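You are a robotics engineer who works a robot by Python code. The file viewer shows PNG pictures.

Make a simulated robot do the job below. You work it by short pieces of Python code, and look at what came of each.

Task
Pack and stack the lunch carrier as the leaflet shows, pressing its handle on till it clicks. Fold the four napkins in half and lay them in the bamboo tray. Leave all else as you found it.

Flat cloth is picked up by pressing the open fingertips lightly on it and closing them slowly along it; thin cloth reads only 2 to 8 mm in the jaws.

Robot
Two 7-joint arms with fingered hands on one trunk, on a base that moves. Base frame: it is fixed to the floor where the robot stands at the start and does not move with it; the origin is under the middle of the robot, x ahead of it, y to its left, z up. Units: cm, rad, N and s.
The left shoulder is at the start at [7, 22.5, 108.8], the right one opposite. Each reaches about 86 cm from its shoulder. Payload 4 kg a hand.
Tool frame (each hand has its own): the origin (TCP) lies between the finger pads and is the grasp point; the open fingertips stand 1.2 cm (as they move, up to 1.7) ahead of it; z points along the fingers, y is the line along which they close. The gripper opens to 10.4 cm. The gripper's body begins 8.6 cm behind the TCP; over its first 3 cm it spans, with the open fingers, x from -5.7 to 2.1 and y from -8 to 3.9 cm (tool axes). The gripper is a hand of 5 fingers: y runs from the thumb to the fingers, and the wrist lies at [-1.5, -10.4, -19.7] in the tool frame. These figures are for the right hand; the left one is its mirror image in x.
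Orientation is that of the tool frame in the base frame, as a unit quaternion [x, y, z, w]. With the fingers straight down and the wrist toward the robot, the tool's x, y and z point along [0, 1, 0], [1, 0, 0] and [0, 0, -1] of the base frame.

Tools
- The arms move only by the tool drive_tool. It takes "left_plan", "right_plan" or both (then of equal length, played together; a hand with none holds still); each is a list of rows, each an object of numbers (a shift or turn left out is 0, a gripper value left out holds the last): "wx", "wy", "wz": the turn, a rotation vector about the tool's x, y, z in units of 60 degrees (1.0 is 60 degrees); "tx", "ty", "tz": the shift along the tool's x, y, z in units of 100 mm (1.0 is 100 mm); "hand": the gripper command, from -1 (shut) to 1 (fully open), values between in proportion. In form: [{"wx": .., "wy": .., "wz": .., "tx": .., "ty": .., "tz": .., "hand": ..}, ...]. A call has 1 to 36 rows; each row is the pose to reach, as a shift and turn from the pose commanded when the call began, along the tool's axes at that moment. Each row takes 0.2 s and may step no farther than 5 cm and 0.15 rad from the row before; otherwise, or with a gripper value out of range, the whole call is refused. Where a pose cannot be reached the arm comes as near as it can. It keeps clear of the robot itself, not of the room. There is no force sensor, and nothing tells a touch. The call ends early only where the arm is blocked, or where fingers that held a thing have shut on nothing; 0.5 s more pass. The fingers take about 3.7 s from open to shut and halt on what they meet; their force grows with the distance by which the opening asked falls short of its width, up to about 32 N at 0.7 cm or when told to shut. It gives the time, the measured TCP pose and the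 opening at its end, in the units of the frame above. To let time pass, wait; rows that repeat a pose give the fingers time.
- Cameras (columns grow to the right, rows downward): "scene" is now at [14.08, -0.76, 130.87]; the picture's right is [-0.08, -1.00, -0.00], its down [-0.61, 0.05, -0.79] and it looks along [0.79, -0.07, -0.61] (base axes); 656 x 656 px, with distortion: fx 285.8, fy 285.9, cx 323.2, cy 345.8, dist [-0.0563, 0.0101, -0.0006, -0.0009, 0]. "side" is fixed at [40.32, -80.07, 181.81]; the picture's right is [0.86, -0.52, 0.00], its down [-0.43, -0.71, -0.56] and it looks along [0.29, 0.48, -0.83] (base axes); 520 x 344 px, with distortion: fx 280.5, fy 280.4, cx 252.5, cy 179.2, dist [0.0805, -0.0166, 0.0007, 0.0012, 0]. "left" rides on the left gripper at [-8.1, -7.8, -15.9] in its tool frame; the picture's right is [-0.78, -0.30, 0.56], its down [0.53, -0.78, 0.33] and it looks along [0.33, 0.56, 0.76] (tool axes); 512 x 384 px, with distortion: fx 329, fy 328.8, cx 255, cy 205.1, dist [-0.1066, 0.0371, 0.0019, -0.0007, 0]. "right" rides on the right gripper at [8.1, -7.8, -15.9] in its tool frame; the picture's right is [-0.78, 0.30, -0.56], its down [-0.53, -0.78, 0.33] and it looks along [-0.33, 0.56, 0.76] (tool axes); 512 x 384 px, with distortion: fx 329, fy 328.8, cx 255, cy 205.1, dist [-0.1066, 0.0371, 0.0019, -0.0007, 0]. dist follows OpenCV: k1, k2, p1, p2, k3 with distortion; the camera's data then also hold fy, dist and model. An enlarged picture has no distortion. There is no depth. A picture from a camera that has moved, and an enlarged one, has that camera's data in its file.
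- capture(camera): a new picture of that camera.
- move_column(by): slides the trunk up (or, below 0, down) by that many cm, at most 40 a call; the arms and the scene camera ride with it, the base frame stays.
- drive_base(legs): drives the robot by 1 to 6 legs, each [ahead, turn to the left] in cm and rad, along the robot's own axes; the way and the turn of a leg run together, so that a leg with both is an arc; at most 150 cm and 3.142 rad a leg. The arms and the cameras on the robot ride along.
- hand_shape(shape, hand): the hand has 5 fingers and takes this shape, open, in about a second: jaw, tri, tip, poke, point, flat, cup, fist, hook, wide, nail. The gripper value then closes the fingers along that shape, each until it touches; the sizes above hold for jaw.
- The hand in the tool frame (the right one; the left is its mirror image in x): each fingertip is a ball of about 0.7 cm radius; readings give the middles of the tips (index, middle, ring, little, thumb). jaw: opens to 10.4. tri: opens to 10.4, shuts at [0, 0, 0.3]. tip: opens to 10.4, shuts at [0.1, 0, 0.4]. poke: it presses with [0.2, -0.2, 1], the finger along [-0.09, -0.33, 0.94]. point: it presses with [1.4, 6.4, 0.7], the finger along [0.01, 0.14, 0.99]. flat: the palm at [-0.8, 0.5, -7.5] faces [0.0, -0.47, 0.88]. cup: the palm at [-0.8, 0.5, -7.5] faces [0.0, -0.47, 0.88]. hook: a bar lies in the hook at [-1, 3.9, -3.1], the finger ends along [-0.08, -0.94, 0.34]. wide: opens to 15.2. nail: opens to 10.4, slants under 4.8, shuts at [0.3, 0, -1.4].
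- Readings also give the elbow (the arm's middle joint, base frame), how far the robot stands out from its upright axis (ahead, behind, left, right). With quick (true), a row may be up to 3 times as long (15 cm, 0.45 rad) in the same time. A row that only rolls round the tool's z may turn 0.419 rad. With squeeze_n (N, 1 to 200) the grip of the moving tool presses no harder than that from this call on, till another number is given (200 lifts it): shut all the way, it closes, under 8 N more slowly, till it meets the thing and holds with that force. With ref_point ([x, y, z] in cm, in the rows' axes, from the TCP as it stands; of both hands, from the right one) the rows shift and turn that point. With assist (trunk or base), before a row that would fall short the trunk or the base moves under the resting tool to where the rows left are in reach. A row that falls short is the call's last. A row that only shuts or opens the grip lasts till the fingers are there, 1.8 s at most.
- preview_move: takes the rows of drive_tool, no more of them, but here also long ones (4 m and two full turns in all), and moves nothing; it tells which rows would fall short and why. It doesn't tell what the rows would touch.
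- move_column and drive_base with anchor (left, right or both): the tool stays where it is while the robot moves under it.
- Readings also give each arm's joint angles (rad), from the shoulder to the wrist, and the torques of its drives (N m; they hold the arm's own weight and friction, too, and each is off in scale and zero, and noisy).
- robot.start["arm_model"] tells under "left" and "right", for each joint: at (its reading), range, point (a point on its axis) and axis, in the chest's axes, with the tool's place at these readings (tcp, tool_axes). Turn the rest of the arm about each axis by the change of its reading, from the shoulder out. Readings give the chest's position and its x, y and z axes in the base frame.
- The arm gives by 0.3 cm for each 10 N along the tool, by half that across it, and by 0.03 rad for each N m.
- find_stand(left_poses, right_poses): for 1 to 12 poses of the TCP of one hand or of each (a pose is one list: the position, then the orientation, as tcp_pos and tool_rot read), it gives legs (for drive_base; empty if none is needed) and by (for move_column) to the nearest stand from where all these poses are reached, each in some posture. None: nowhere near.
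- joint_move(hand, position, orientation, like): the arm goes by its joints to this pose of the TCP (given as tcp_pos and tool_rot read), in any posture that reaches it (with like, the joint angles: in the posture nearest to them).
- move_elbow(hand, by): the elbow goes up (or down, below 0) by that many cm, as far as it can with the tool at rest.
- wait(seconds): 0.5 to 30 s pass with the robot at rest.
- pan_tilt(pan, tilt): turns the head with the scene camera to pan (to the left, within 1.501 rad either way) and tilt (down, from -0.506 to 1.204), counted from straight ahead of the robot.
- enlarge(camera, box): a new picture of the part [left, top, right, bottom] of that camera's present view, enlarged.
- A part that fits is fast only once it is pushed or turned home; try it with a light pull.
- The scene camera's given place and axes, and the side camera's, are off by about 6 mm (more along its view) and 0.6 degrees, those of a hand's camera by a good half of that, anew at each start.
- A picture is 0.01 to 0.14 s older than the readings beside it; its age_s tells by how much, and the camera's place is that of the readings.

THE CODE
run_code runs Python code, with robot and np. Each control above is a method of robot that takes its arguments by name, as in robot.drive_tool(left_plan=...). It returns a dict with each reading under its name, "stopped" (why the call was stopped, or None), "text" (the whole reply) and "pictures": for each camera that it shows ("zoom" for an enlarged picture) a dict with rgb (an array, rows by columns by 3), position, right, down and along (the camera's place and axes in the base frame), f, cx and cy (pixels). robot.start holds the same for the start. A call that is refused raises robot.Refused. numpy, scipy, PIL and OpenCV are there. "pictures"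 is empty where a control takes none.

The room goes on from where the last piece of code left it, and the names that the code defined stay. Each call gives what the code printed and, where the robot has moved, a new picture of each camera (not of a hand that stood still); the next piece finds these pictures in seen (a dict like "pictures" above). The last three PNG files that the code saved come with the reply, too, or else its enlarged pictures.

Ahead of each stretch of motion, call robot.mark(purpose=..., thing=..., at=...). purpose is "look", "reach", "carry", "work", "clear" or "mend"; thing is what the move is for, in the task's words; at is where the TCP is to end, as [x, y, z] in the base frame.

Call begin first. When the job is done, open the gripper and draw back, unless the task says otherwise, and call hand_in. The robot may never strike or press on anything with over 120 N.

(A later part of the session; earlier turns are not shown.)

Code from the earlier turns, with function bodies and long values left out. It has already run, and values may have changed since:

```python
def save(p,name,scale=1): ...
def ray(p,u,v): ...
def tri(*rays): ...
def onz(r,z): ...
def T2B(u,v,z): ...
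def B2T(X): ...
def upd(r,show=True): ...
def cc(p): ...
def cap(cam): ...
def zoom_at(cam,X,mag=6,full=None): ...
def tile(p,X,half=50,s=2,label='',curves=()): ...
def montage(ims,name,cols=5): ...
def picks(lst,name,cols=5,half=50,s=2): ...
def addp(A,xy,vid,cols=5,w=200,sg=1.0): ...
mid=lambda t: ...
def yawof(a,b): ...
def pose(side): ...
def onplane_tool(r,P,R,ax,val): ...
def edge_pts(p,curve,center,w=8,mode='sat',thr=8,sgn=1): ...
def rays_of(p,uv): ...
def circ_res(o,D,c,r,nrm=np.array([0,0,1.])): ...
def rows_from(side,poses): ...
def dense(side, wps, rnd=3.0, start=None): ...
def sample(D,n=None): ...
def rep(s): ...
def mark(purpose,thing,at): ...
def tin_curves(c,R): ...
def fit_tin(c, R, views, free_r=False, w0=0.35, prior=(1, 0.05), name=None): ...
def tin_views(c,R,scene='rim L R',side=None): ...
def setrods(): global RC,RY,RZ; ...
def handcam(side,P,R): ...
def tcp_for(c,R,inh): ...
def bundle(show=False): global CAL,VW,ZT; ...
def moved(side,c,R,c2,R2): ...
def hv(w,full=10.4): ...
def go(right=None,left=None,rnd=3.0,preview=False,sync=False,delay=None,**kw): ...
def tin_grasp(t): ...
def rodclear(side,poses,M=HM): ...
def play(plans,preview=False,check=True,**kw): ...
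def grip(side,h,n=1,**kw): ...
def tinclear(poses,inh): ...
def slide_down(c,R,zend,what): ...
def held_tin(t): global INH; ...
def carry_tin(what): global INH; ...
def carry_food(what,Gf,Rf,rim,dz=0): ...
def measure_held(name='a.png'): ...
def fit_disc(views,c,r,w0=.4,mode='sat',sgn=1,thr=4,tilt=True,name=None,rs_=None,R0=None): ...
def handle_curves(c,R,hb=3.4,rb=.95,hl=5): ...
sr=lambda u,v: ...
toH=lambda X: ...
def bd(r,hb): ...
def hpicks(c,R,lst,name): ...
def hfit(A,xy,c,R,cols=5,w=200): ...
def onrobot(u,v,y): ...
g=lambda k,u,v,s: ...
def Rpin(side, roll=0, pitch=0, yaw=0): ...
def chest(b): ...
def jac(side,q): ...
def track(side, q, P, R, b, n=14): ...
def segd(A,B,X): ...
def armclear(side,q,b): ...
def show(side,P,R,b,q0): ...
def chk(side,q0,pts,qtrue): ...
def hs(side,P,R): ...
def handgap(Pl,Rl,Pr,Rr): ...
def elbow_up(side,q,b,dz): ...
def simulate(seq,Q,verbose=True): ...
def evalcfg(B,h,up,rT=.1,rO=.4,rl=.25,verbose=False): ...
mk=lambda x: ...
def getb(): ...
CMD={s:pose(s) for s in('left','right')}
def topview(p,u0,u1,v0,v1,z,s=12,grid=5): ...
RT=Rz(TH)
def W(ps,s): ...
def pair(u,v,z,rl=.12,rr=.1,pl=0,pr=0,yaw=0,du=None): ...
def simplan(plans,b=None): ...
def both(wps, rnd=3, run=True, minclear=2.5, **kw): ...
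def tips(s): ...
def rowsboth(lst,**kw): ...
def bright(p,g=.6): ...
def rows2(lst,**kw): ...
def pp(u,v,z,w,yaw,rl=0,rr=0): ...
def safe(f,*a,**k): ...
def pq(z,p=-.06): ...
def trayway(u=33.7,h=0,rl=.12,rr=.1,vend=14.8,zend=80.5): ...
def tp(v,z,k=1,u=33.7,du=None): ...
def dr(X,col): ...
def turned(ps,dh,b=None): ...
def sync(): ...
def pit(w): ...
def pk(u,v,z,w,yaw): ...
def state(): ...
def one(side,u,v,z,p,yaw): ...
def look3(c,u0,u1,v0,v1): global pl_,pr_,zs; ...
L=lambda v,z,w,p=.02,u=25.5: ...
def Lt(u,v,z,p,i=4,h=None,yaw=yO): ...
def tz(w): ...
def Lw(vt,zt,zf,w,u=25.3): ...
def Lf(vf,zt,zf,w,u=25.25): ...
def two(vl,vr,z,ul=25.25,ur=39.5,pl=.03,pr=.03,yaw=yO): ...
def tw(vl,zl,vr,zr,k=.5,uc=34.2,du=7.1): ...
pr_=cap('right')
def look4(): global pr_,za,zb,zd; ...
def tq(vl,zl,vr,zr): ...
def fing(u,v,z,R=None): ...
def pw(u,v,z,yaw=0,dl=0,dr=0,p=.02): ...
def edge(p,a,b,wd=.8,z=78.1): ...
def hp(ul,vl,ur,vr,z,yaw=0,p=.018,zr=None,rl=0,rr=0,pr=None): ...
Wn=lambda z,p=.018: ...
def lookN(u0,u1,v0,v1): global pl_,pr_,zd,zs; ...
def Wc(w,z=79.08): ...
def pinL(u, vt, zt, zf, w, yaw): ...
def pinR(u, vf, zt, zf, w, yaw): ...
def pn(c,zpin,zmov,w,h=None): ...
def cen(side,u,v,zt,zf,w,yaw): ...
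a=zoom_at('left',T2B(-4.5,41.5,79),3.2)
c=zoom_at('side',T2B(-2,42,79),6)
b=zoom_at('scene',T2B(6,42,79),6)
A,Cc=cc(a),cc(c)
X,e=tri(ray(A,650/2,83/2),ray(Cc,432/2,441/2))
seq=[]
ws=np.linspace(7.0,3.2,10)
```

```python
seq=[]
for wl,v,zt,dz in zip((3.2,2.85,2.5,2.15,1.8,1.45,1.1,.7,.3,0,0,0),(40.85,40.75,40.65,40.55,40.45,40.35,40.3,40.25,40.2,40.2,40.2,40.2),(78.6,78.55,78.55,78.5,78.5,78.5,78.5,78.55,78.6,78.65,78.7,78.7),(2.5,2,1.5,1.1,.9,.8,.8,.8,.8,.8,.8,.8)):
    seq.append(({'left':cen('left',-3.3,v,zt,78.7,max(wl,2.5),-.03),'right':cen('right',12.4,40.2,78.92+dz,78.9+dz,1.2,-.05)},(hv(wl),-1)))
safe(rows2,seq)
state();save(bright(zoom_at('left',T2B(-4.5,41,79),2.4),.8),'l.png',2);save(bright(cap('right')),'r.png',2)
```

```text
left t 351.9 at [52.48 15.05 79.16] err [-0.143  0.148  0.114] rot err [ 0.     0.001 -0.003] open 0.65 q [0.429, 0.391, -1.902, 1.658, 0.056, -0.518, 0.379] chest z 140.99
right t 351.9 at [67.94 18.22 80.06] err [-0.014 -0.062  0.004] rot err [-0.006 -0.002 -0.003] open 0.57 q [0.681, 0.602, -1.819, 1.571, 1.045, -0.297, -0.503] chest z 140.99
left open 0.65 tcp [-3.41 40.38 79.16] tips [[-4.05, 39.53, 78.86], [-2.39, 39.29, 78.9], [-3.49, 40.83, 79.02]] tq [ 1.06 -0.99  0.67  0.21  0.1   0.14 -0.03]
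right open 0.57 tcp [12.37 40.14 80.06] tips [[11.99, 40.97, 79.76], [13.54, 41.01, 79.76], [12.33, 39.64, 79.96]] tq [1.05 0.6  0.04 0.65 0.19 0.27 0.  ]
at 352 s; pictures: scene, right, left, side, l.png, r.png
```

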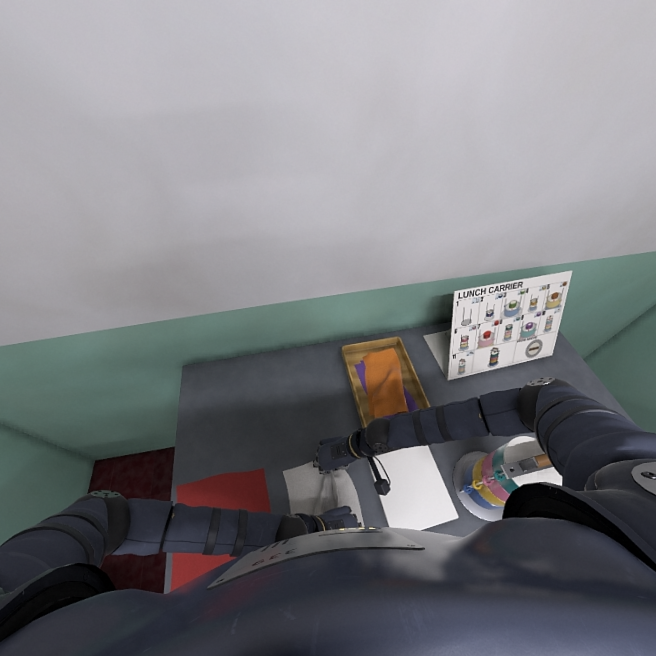

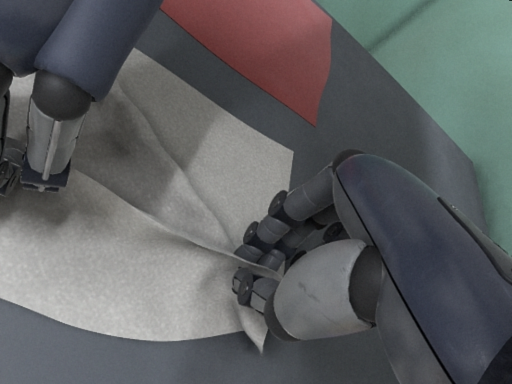

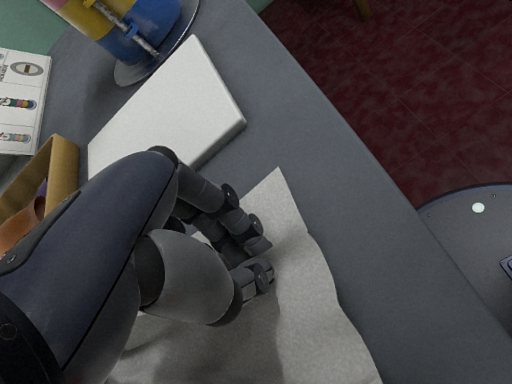

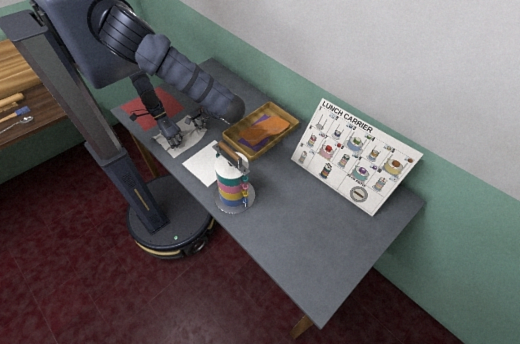

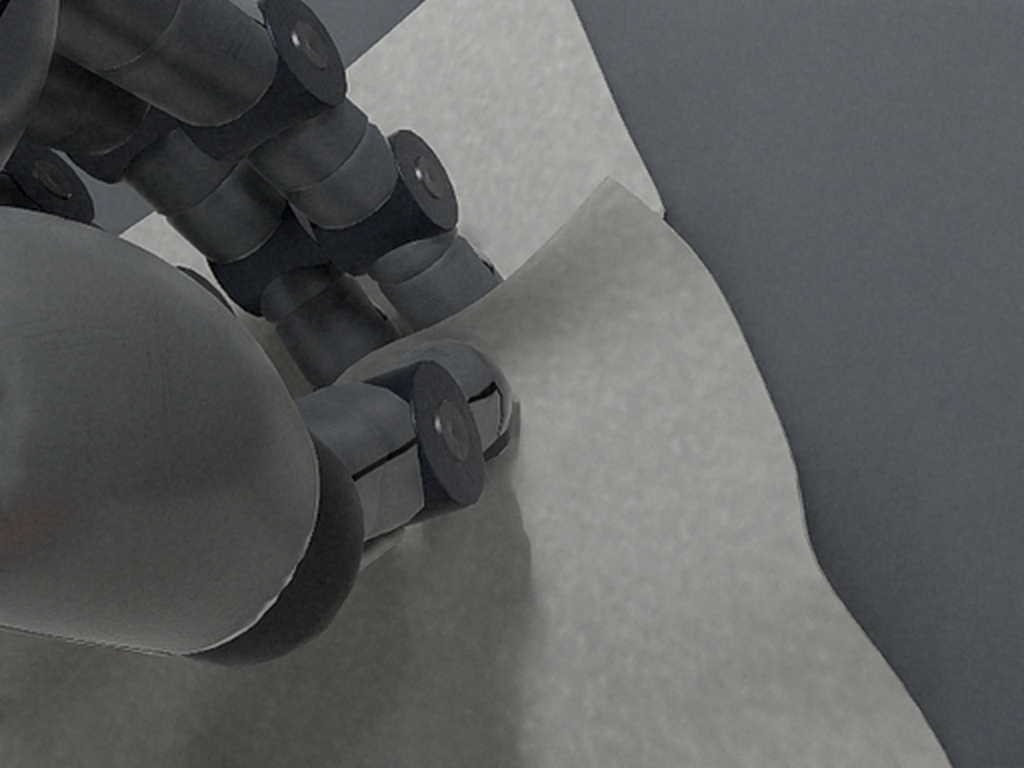

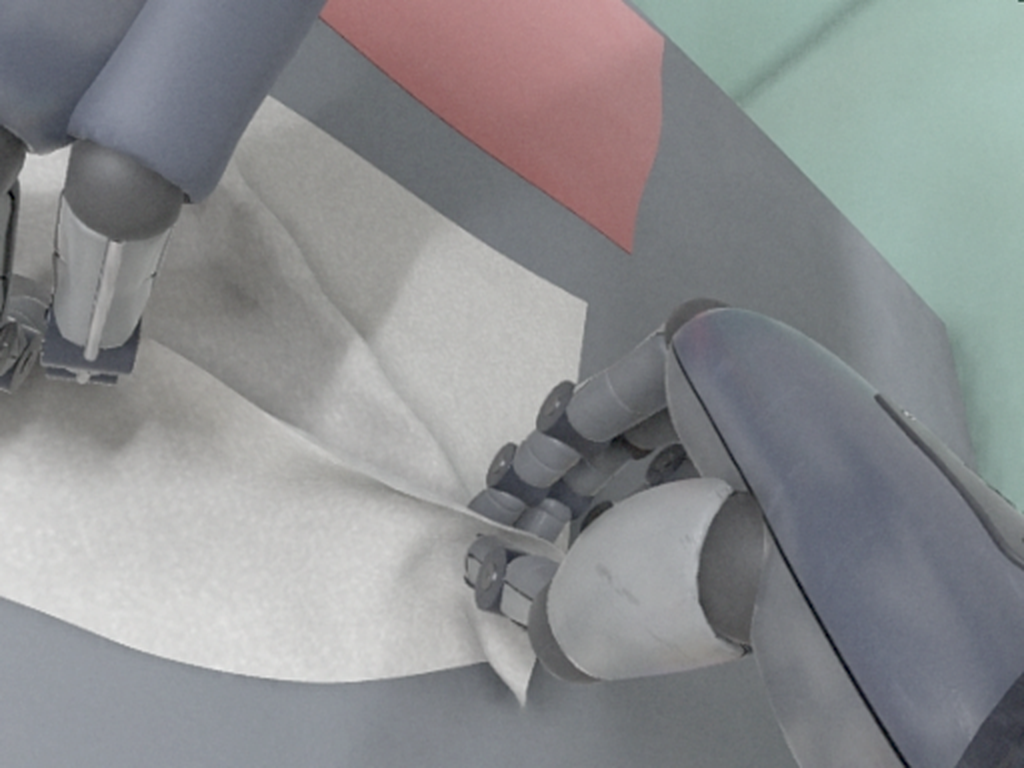

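```python
mark('carry','white napkin: lift it and take it to the bamboo tray',T2B(26,42,98.5))
wps=[(hp(-3.3,40.3,12.4,40.2,80.2,-.03,.03,zr=80.5),-1,.5),(hp(-3.3,41,12.4,41,83,-.02,.03),-1,1.2),(hp(-2.5,43.5,13.3,43.5,90,0,.03),-1,2),(hp(5,44,20.8,44,98,0,.03),-1,2.6),(hp(25.6,41,41.4,41,99,0,.06,pr=-.05),-1,3)]
safe(both,wps,rnd=4)
za=cap('left');pr_=cap('right');zb=zoom_at('scene',T2B(32,41,88),3.5);zd=zoom_at('side',T2B(33,41,88),5)
save(bright(za),'l.png',2);save(bright(pr_),'r.png',2);save(bright(zd),'d.png',2)
```

```text
sim left clear 38.3 margin (0.28, 4) j6min 0.46 err 0.0 q [ 1.28  0.45 -1.93  1.7   1.45 -0.46 -0.33]
  sim right clear 6.7 margin (0.63, 4) j6min 0.3 err 0.0 q [ 1.15  0.31 -1.5   1.    1.8  -0.98 -1.12]
  hand gap 7.1
left t 356.5 at [80.66 21.91 99.17] err [-0.013  0.005  0.17 ] rot err [ 0.002  0.001 -0.005] open 0.65 q [1.264, 0.459, -1.902, 1.705, 1.443, -0.476, -0.339] chest z 141.01
right t 356.5 at [96.09 25.3  99.06] err [-0.012 -0.007  0.06 ] rot err [ 0.002 -0.004  0.002] open 0.57 q [1.124, 0.309, -1.452, 1.012, 1.759, -0.995, -1.114] chest z 141.01
at 357 s; pictures: scene, right, left, side, l.png, r.png, d.png
```

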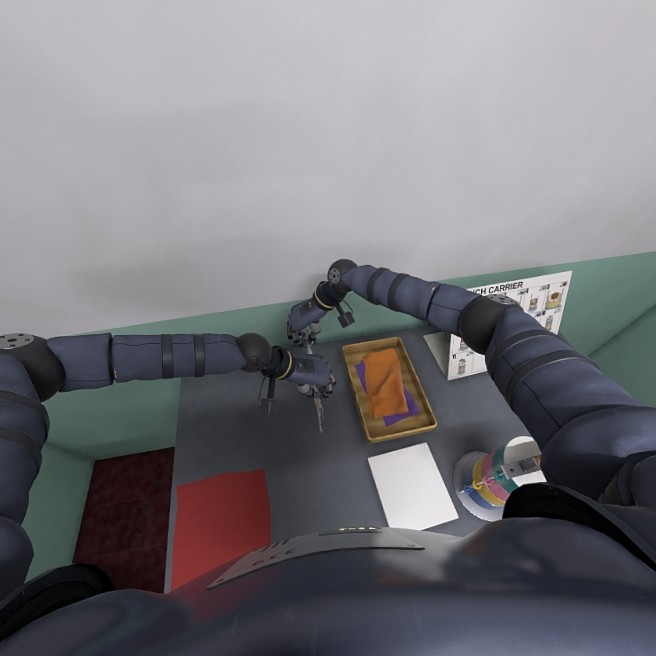

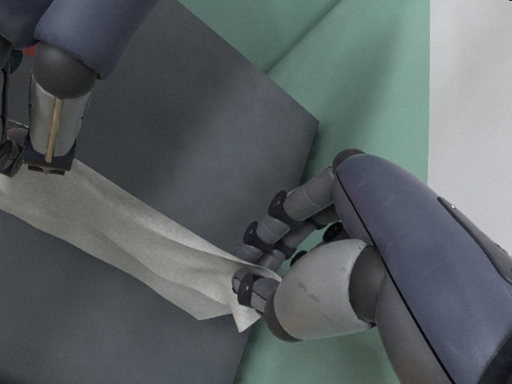

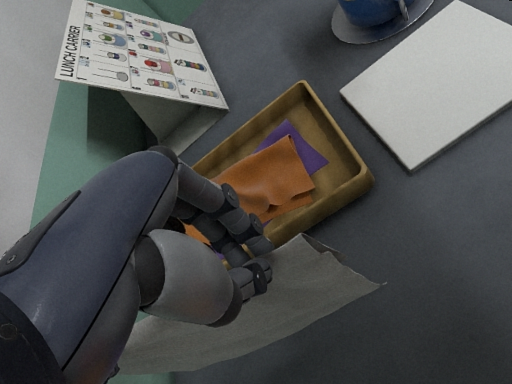

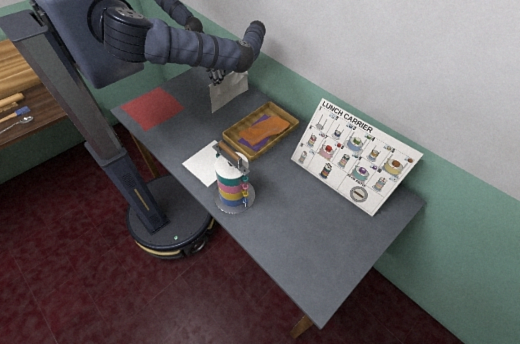

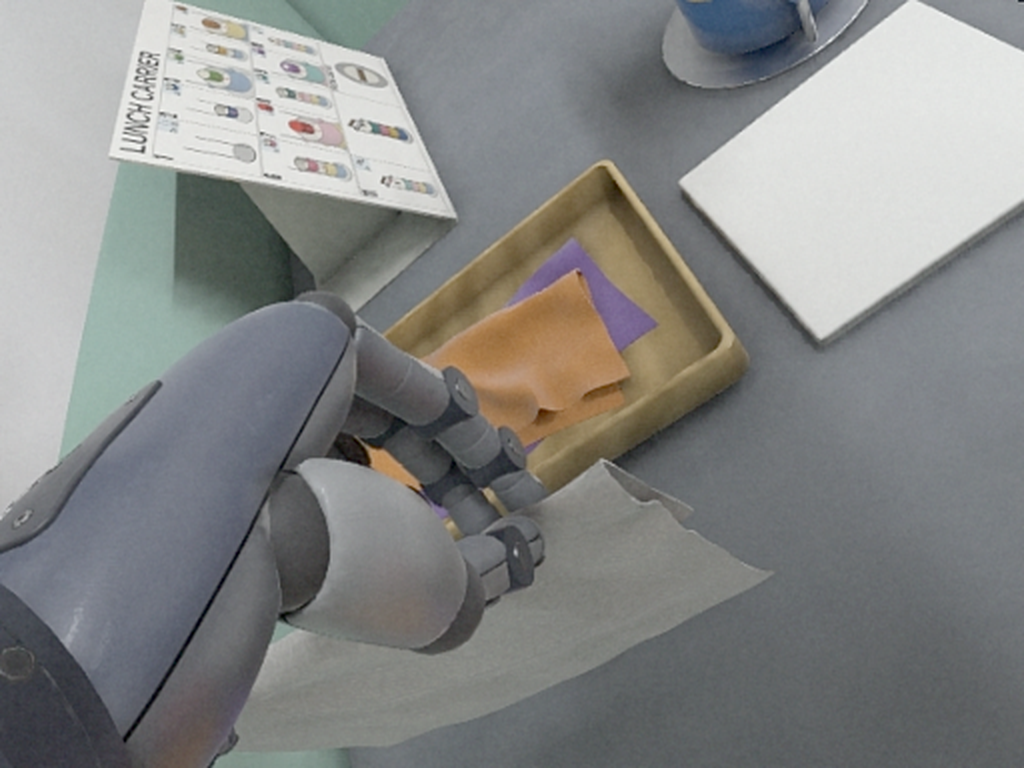

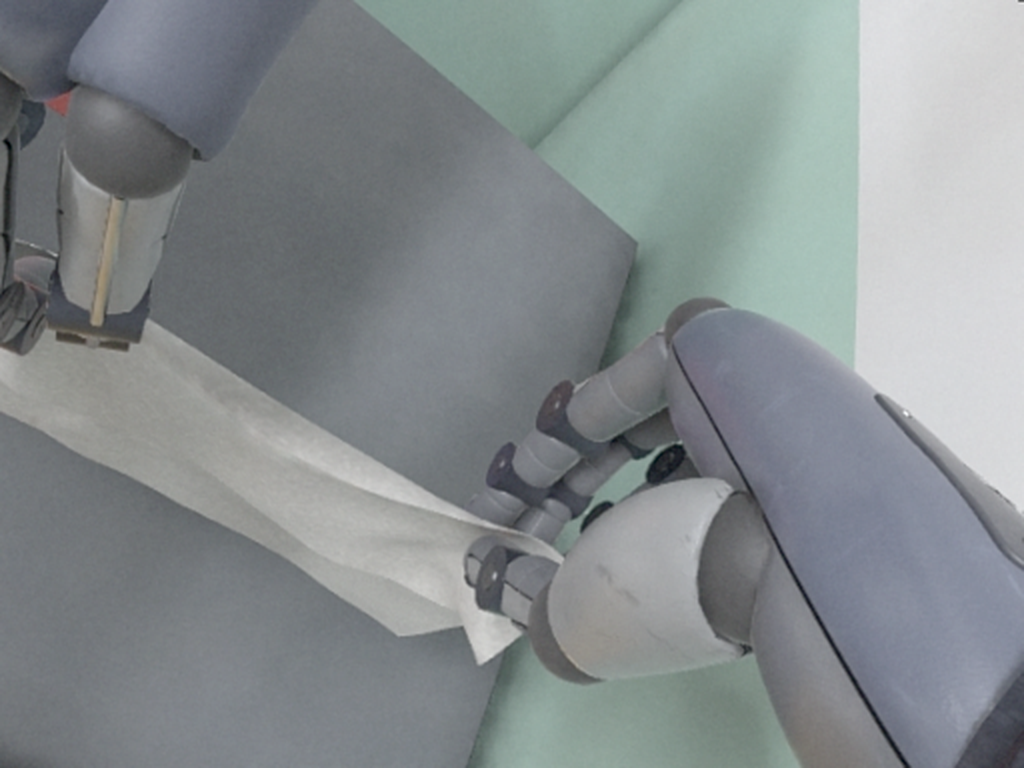

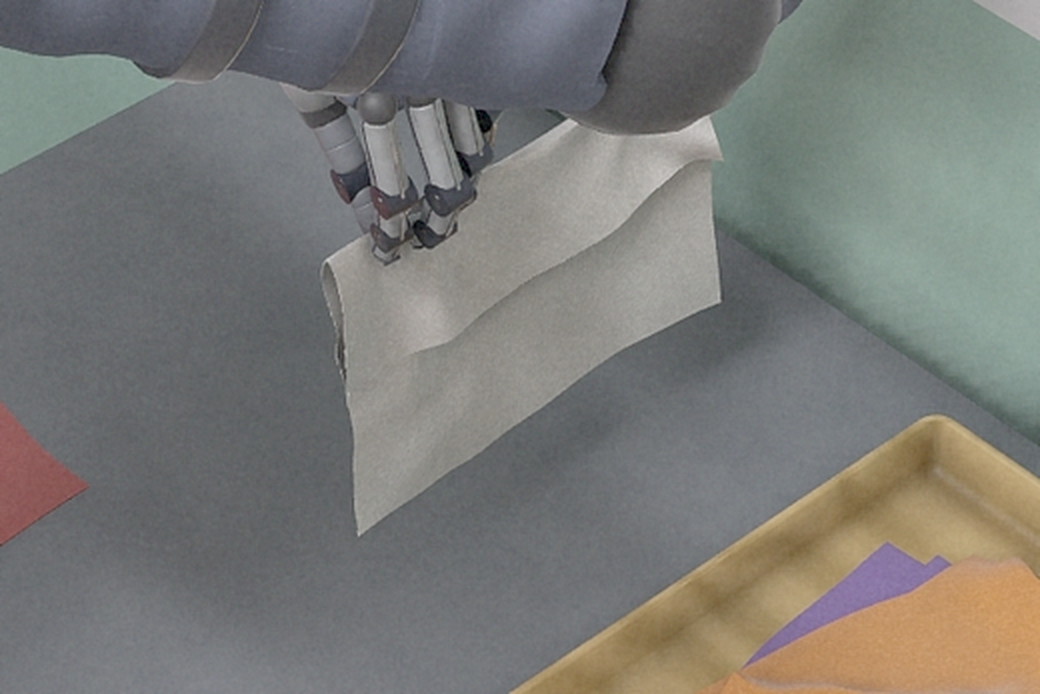

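```python
A,C_,D_=cc(za),cc(pr_),cc(zd)
for n,rs in (('near long',[ray(A,773/2,573/2),ray(D_,359/2,536/2)]),('near flap',[ray(A,693/2,511/2),ray(D_,346/2,378/2)]),('far long',[ray(C_,399/2,636/2),ray(D_,720/2,302/2)]),('far flap',[ray(C_,478/2,665/2),ray(D_,724/2,159/2)])):
    X,e=tri(*rs);print(n,B2T(X).round(2),e)
print(tips('left').round(2),tips('right').round(2))
# flap edge and long edge along the napkin, taking them to hang in the plane v=41
for nm,pts in (('flap',[(410,353),(450,342),(490,307),(540,273),(600,238),(650,193),(690,160)]),('long',[(420,495),(500,437),(570,388),(640,340),(690,316)])):
    out=[]
    for x,y in pts:
        o,d=ray(D_,x/2,y/2);o=B2T(o);d=RT.T@d;out.append((o+d*(40.7-o[1])/d[1]).round(1)[[0,2]].tolist())
    print(nm,out)
zs=zoom_at('scene',T2B(33,18,79),6);save(bright(zs),'b.png',1.6);topview(bright(zs),16,52,5,31,79.5,s=22,grid=5)[0].save('t.png')
```

```text
near long [21.68 40.96 82.85] [0.07, 0.07]
near flap [21.87 40.48 92.82] [0.12, 0.12]
far long [45.54 40.33 84.29] [0.03, 0.03]
far flap [44.48 38.64 94.46] [0.01, 0.01]
[[ 24.97  40.13  98.89]
 [ 26.63  39.95  98.94]
 [ 28.42  40.5   99.22]
 [ 29.81  40.21 100.45]
 [ 25.52  41.44  99.08]] [[ 40.96  41.78  98.69]
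 [ 42.51  41.9   98.69]
 [ 44.1   41.56  99.04]
 [ 45.75  41.8  100.25]
 [ 41.37  40.48  99.  ]]
flap [[25.9, 91.9], [28.3, 91.2], [30.9, 91.8], [34.1, 92.1], [38.0, 92.1], [41.4, 93.0], [44.1, 93.5]]
long [[25.4, 83.3], [30.7, 83.9], [35.4, 84.3], [40.3, 84.6], [43.8, 84.2]]
at 358 s; pictures: b.png, t.png
```

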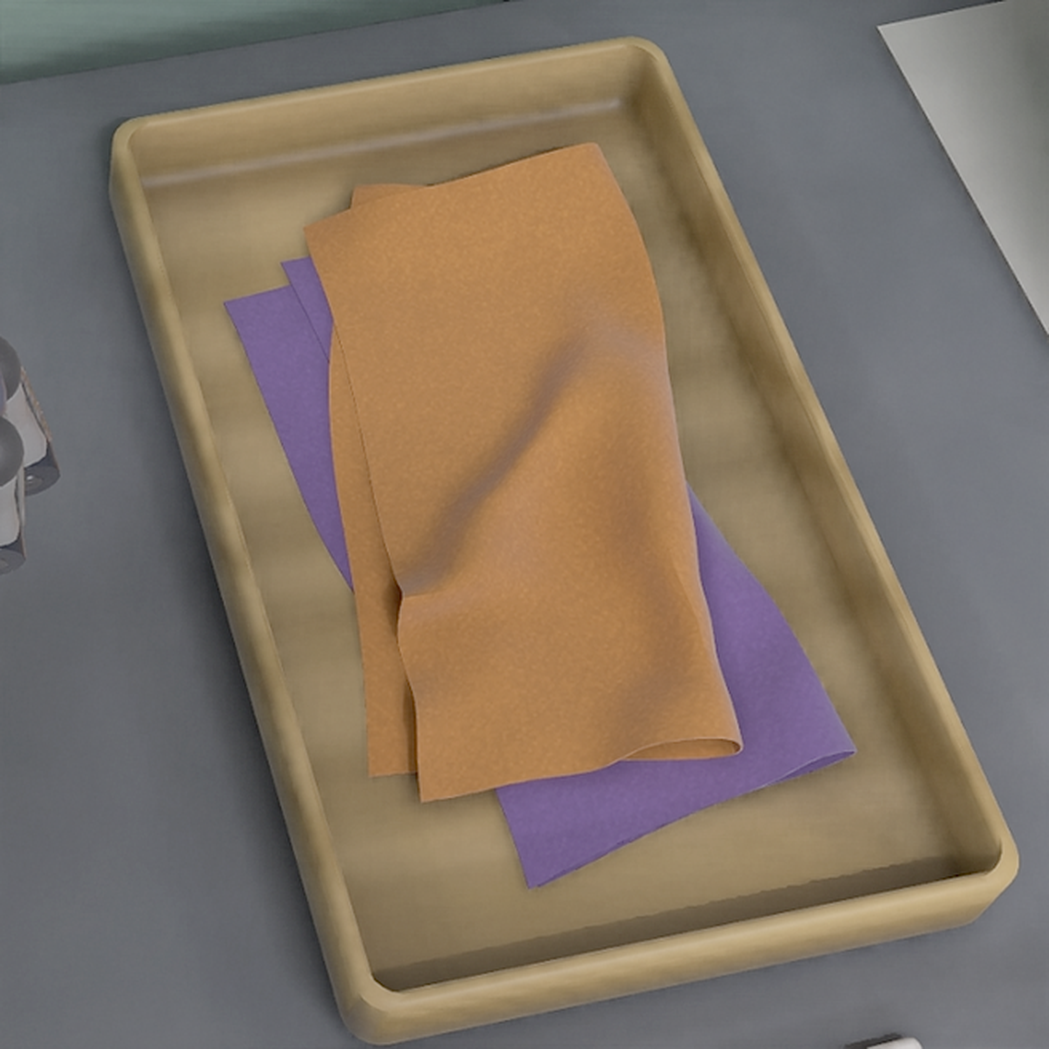

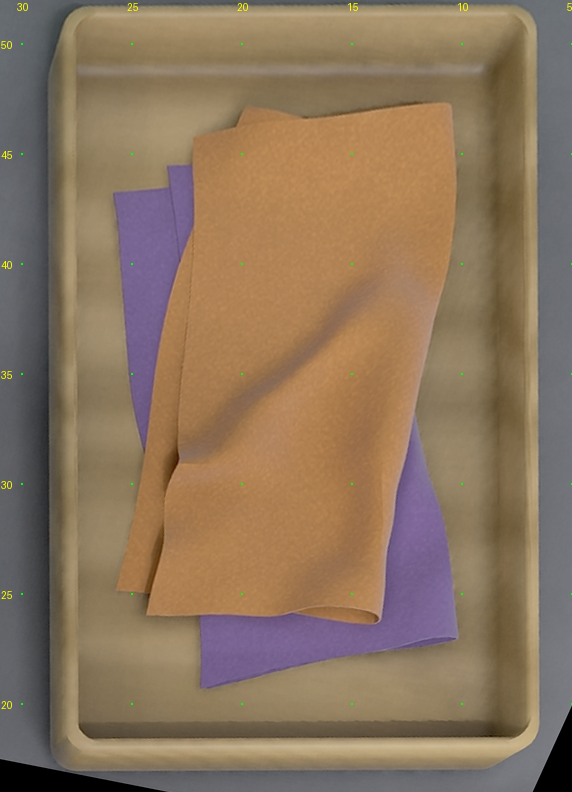

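```python
r=upd(robot.move_column(by=-16.5,anchor='both'));sync();print(r['stopped'],r['t'],getb(),{s:B2T(pose(s)[0]).round(1) for s in CMD})
def tw2(vl,zl,vr,zr,k=1,uc=34.0,du=7.9,rl=.03,rr=.05,pl=.25,pr=-.25):
    yaw=np.arctan2(vr-vl,2*du)*.7;d=np.sqrt(max(du**2-((vr-vl)/2)**2-((zr-zl)/2)**2,1))
    return {'left':(np.array([uc-d,vl,zl]),Rpin('left',rl,pl*k,yaw)),'right':(np.array([uc+d,vr,zr]),Rpin('right',rr,pr*k,yaw))}
w1=[(tw2(26,99.8,26,98.8,.6),-1,2.5),(tw2(13.0,99.3,13.2,98),-1,1.8),(tw2(13.0,97,13.2,95.8),-1,1)]
w2=[(tw2(14.8,95,15,93.9),-1,1.1),(tw2(19,91.5,18.7,90.5,.8),-1,1.3),(tw2(23,88.8,22,87.8,.7),-1,1.3)]
w3=[(tw2(18,89,18,88,.8),-1,1.3),(tw2(13.3,88.6,14,87.6),-1,1.1)]
both(w1+w2+w3,run=False,rnd=2)
```

```text
None 361.2 (np.float64(-16.36434852148347), np.float64(46.02778947113773), -0.0368245024010799, np.float64(124.48)) {'left': array([25.6, 41.1, 99.2]), 'right': array([41.4, 41. , 99.1])}
  sim left clear 27.5 margin (0.17, 2) j6min 0.42 err 0.0 q [ 1.24 -0.23 -1.79  1.1   1.46 -0.42 -0.2 ]
  sim right clear 6.5 margin (0.63, 6) j6min 1.14 err 0.0 q [ 1.24  0.75 -1.47  1.09  1.8  -1.22 -1.42]
  hand gap 4.9
34 rows; every row is in reach
left fingertips at the last pose, as now bent (base frame): [[86.8, -6.1, 88.4], [88.5, -5.7, 88.5], [90.0, -4.9, 88.7], [91.4, -4.4, 89.9], [87.1, -4.6, 88.3]]
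right fingertips at the last pose, as now bent (base frame): [[101.6, -0.5, 87.1], [103.1, 0.0, 87.1], [104.8, 0.1, 87.6], [106.1, 1.0, 88.8], [102.4, -1.5, 87.6]]
at 362 s; pictures: scene, side
```

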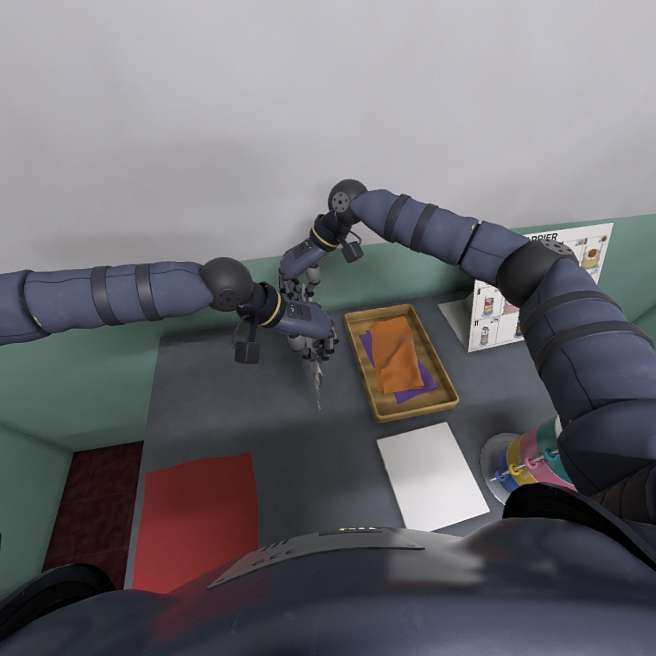

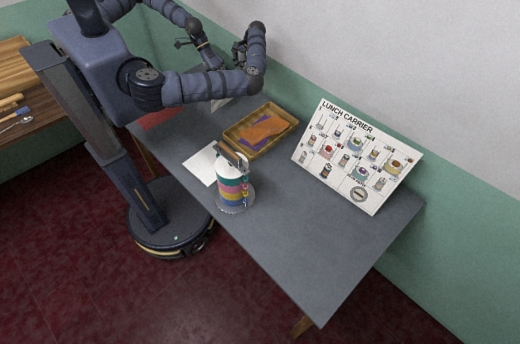

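```python
import inspect
print(state())
print(len(w1),len(w2),len(w3))
for w in w1+w2+w3:
    print([np.round(B2T(p[0]),1) if isinstance(p,(tuple,list)) else p for p in w[0]], w[1:])
```

```text
left open 0.65 tcp [25.57 41.07 99.19] tips [[24.96, 40.2, 98.91], [26.62, 40.01, 98.96], [25.5, 41.51, 99.1]] tq [11.82  0.52  6.61 -4.89  0.33  0.31 -0.08]
right open 0.57 tcp [41.4  40.99 99.08] tips [[40.97, 41.78, 98.71], [42.52, 41.9, 98.71], [41.38, 40.48, 99.03]] tq [ 9.56 -0.45  3.14 -2.27  0.54  0.11  0.02]
None
3 3 2
['left', 'right'] (-1, 2.5)
['left', 'right'] (-1, 1.8)
['left', 'right'] (-1, 1)
['left', 'right'] (-1, 1.1)
['left', 'right'] (-1, 1.3)
['left', 'right'] (-1, 1.3)
['left', 'right'] (-1, 1.3)
['left', 'right'] (-1, 1.1)
at 362 s; pictures: none, as the robot has not moved
```

```python
for w in w1+w2+w3:
    print({s:np.round(w[0][s][0],1).tolist() for s in w[0]}, w[1:])
look4()
save(bright(cap('scene')),'s.png',1.3)
```

```text
{'left': [26.1, 26.0, 99.8], 'right': [41.9, 26.0, 98.8]} (-1, 2.5)
{'left': [26.1, 13.0, 99.3], 'right': [41.9, 13.2, 98.0]} (-1, 1.8)
{'left': [26.1, 13.0, 97.0], 'right': [41.9, 13.2, 95.8]} (-1, 1)
{'left': [26.1, 14.8, 95.0], 'right': [41.9, 15.0, 93.9]} (-1, 1.1)
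{'left': [26.1, 19.0, 91.5], 'right': [41.9, 18.7, 90.5]} (-1, 1.3)
{'left': [26.1, 23.0, 88.8], 'right': [41.9, 22.0, 87.8]} (-1, 1.3)
{'left': [26.1, 18.0, 89.0], 'right': [41.9, 18.0, 88.0]} (-1, 1.3)
{'left': [26.1, 13.3, 88.6], 'right': [41.9, 14.0, 87.6]} (-1, 1.1)
at 363 s; pictures: b.png, d.png, s.png
```

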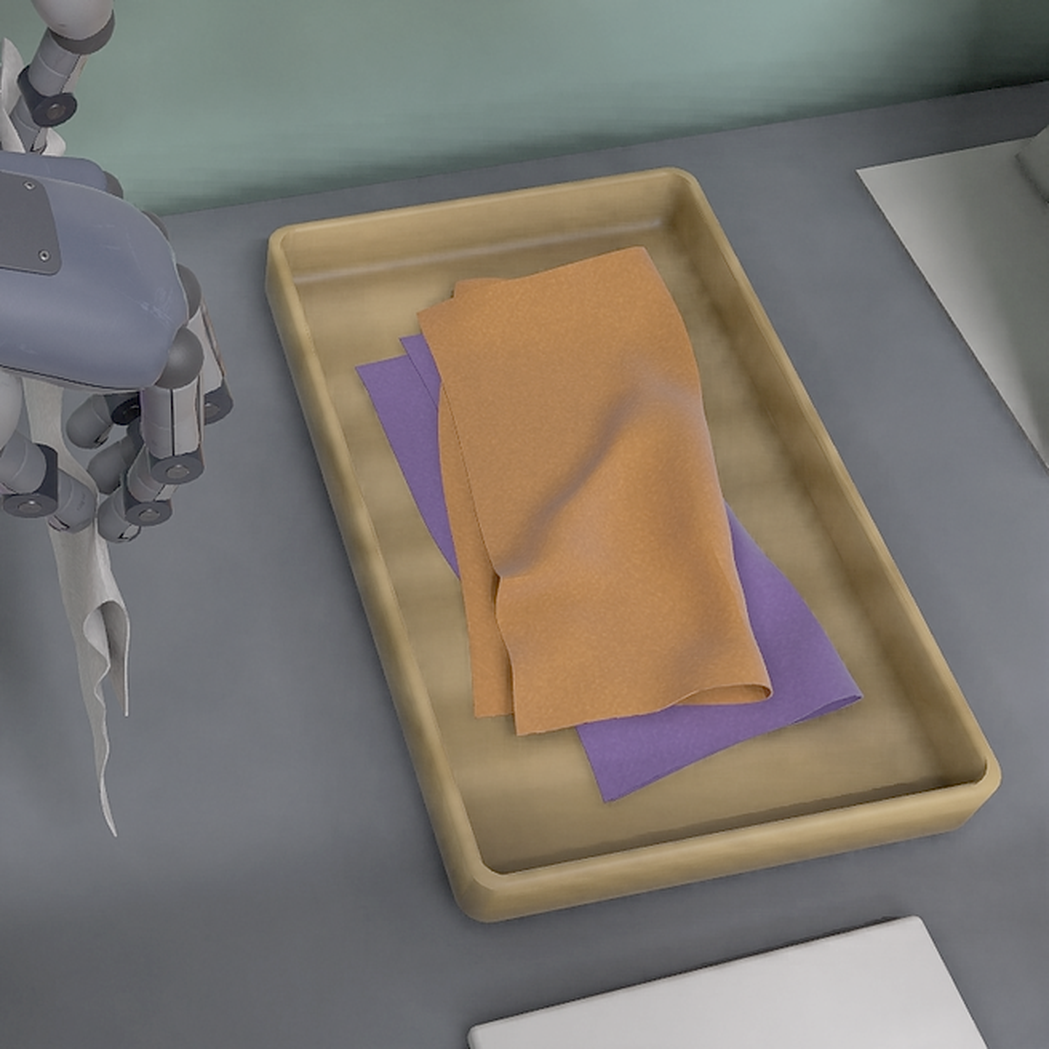

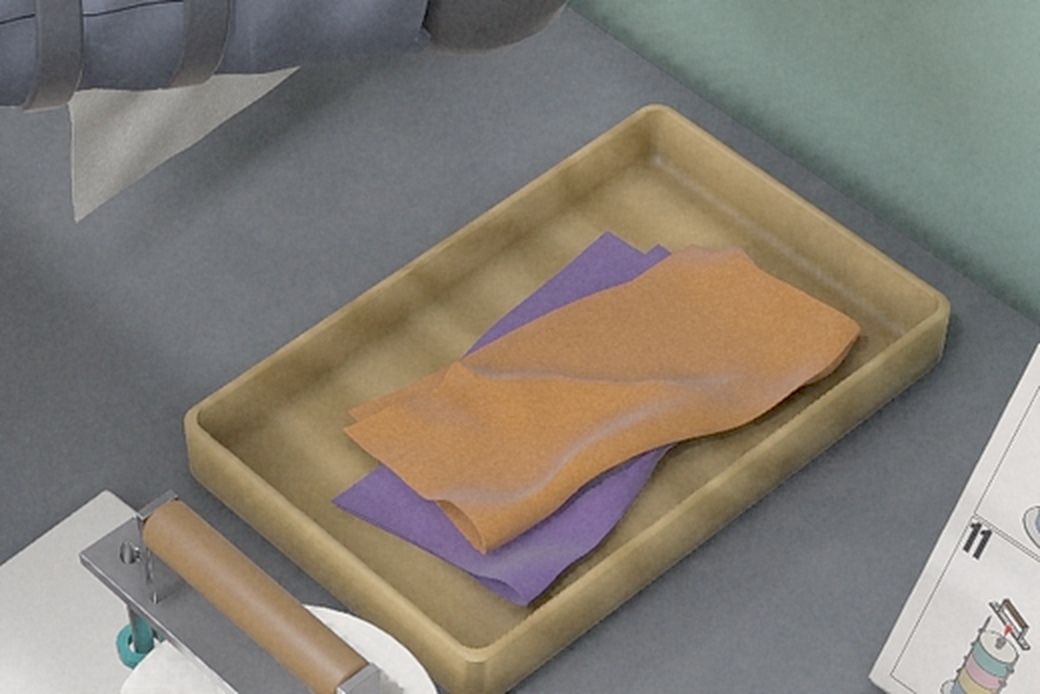

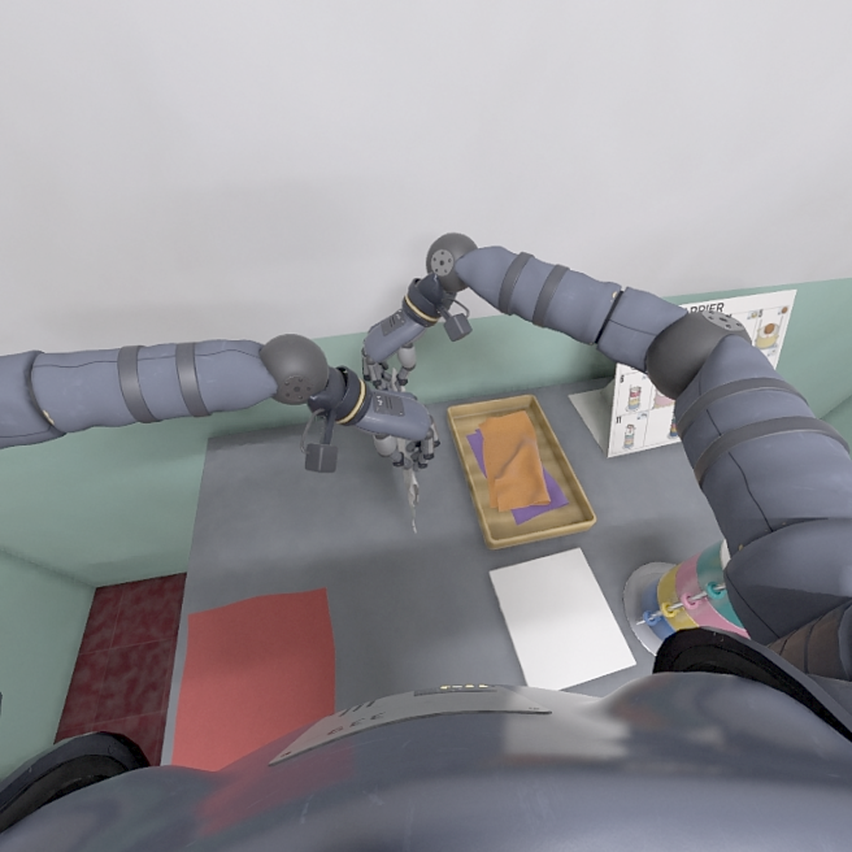

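```python
mark('carry','white napkin into the bamboo tray',T2B(26.1,23,88.8))
safe(both,w1+w2,rnd=2)
look4();state()
```

```text
sim left clear 29.2 margin (0.2, 2) j6min 0.48 err 0.0 q [ 1.31  0.03 -1.81  1.41  1.5  -0.48 -0.25]
  sim right clear 6.8 margin (0.63, 6) j6min 1.12 err 0.0 q [ 1.23  0.69 -1.46  1.2   1.79 -1.12 -1.21]
  hand gap 5.1
left t 368.3 at [85.12  4.48 88.65] err [ 0.053  0.038 -0.15 ] rot err [ 0.001 -0.     0.008] open 0.65 q [1.168, 0.051, -1.632, 1.414, 1.353, -0.625, -0.272] chest z 124.36
right t 368.3 at [100.55   6.79  87.73] err [-0.1   -0.063 -0.07 ] rot err [-0.002  0.002 -0.002] open 0.57 q [1.227, 0.693, -1.463, 1.204, 1.789, -1.124, -1.201] chest z 124.36
left open 0.65 tcp [26.19 23.03 88.65] tips [[25.56, 22.14, 88.46], [27.21, 21.92, 88.58], [26.14, 23.45, 88.51]] tq [11.06 -3.3   6.46 -3.71  0.58  0.41 -0.02]
right open 0.57 tcp [41.76 21.96 87.73] tips [[41.24, 22.61, 87.2], [42.93, 22.76, 87.3], [41.72, 21.44, 87.74]] tq [ 7.87  0.93  3.12 -2.46  0.56 -0.13 -0.03]
at 368 s; pictures: scene, right, left, side, l.png, b.png, d.png
```

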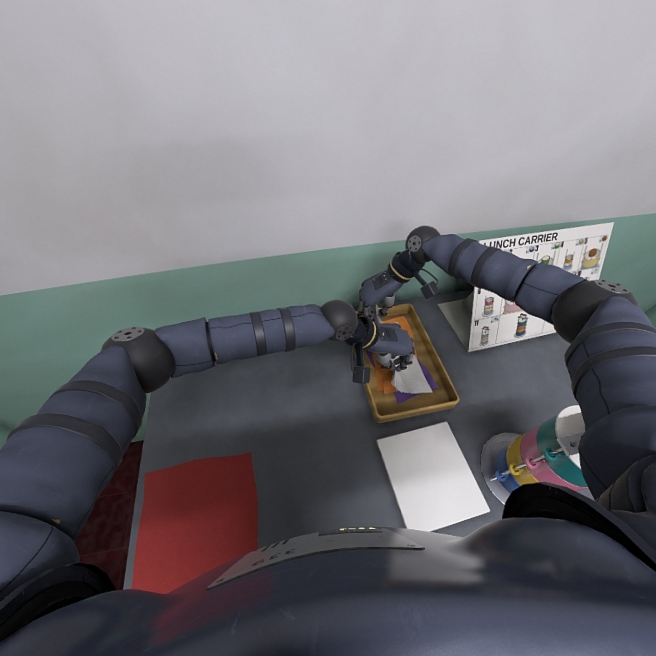

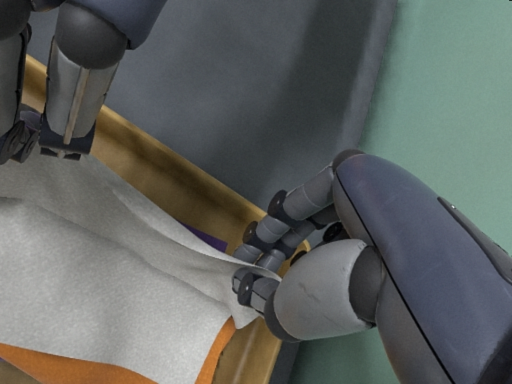

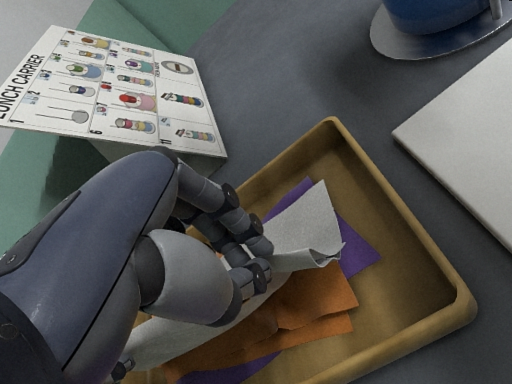

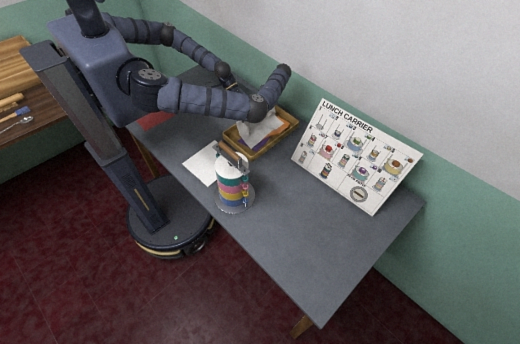

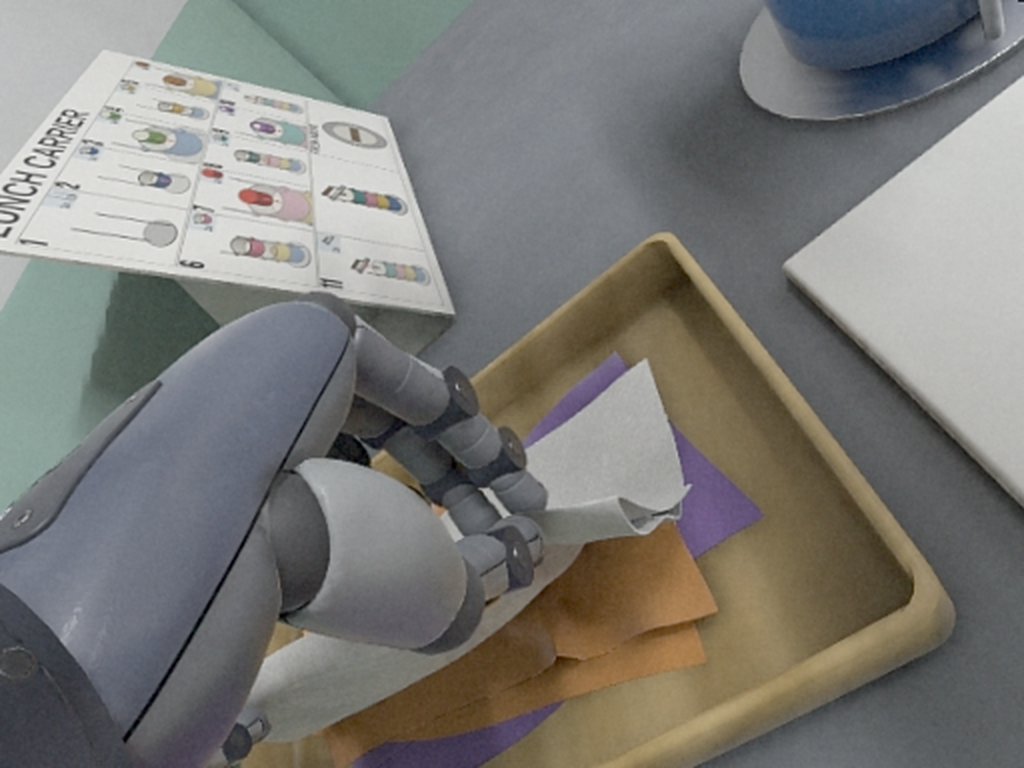

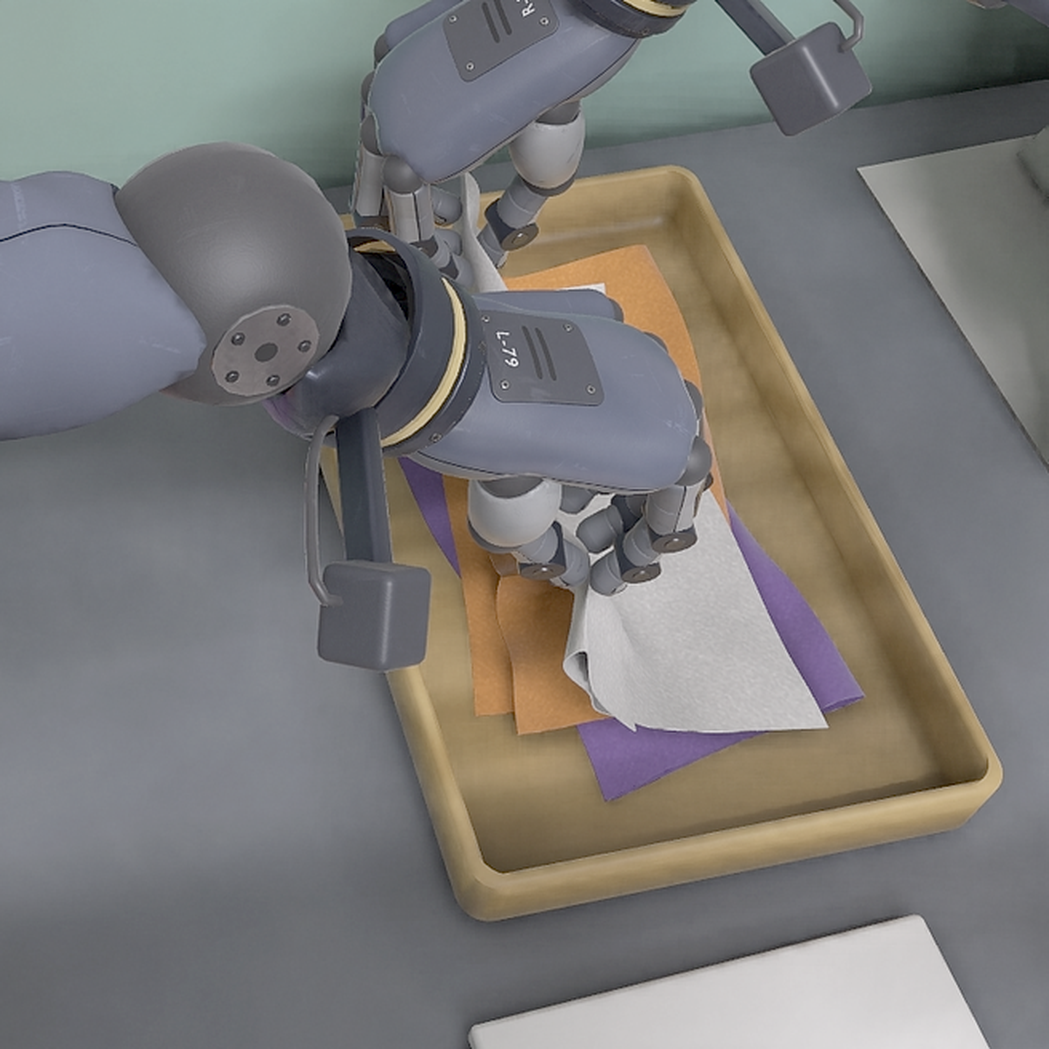

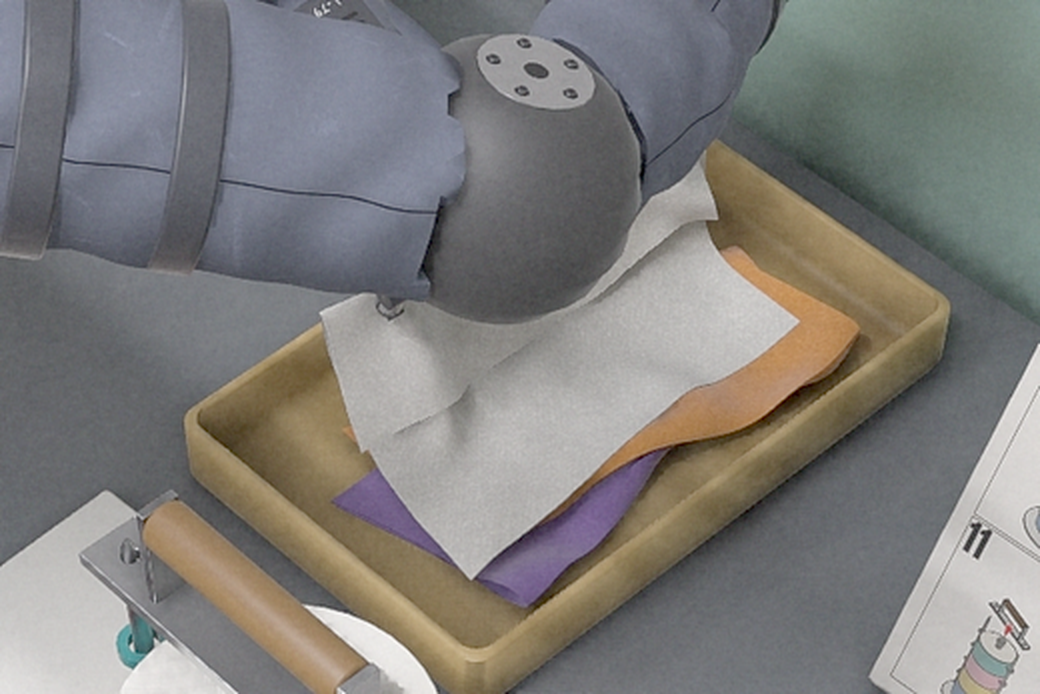

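```python
def t3(b=None,d=None,l=None,r=None):
    L=[]
    if b: L.append((zb,b[0]/1.6,b[1]/1.6))
    if d: L.append((zd,d[0]/2,d[1]/2))
    if l: L.append((za,l[0]/2,l[1]/2))
    if r: L.append((pr_,r[0],r[1]))
    return L
```

```text
at 368 s; pictures: none, as the robot has not moved
```

```python
def T3(**k):
    L=t3(**k);rs=[ray(p,x,y) for p,x,y in L]
    if len(rs)>1:
        X,e=tri(*rs);return B2T(X).round(2),e
    return [B2T(onz(rs[0],z)).round(1) for z in (79,80,81)]
print('bottom near',T3(b=(828,727),d=(472,578),l=(645,359)))
print('bottom far',T3(b=(604,284),d=(798,321)))
print('flap near',T3(b=(635,729),d=(362,452),l=(691,485)))
print('flap far',T3(d=(717,219),r=(237,329)))
print('top near',T3(b=(570,658),d=(322,312),l=(632,525)))
```

```text
bottom near (array([22.11, 12.18, 80.39]), [0.32, 0.37, 0.32])
bottom far (array([45.3 , 12.95, 80.62]), [0.31, 0.31])
flap near (array([22.63, 20.35, 82.19]), [0.32, 0.38, 0.38])
flap far (array([44.77, 18.43, 84.17]), [0.27, 0.27])
top near (array([23.43, 23.94, 87.92]), [0.47, 0.65, 0.5])
at 368 s; pictures: none, as the robot has not moved
```

```python
def T3(**k):
    L=t3(**k);rs=[ray(cc(p),x,y) for p,x,y in L]
    if len(rs)>1:
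        X,e=tri(*rs);return B2T(X).round(2),e
    return [B2T(onz(rs[0],z)).round(1) for z in (79,80,81)]
print('bottom near',T3(b=(828,727),d=(472,578),l=(645,359)))
print('bottom far',T3(b=(604,284),d=(798,321)))
print('flap near',T3(b=(635,729),d=(362,452),l=(691,485)))
print('flap far',T3(d=(717,219),r=(237,329)))
print('top near',T3(b=(570,658),d=(322,312),l=(632,525)))
print('bottom mid',T3(d=(690,392)),T3(b=(712,490)))
```

```text
bottom near (array([21.73, 12.5 , 80.12]), [0.06, 0.03, 0.03])
bottom far (array([44.98, 13.46, 80.14]), [0.0, 0.0])
flap near (array([22.28, 20.67, 81.87]), [0.03, 0.01, 0.02])
flap far (array([44.78, 19.11, 83.29]), [0.07, 0.07])
top near (array([23.09, 24.26, 87.67]), [0.13, 0.22, 0.14])
bottom mid [array([38.4, 14.5, 79. ]), array([37.7, 13.9, 80. ]), array([37. , 13.2, 81. ])] [array([33.8, 12.3, 79. ]), array([33.2, 12.8, 80. ]), array([32.6, 13.2, 81. ])]
at 368 s; pictures: none, as the robot has not moved
```

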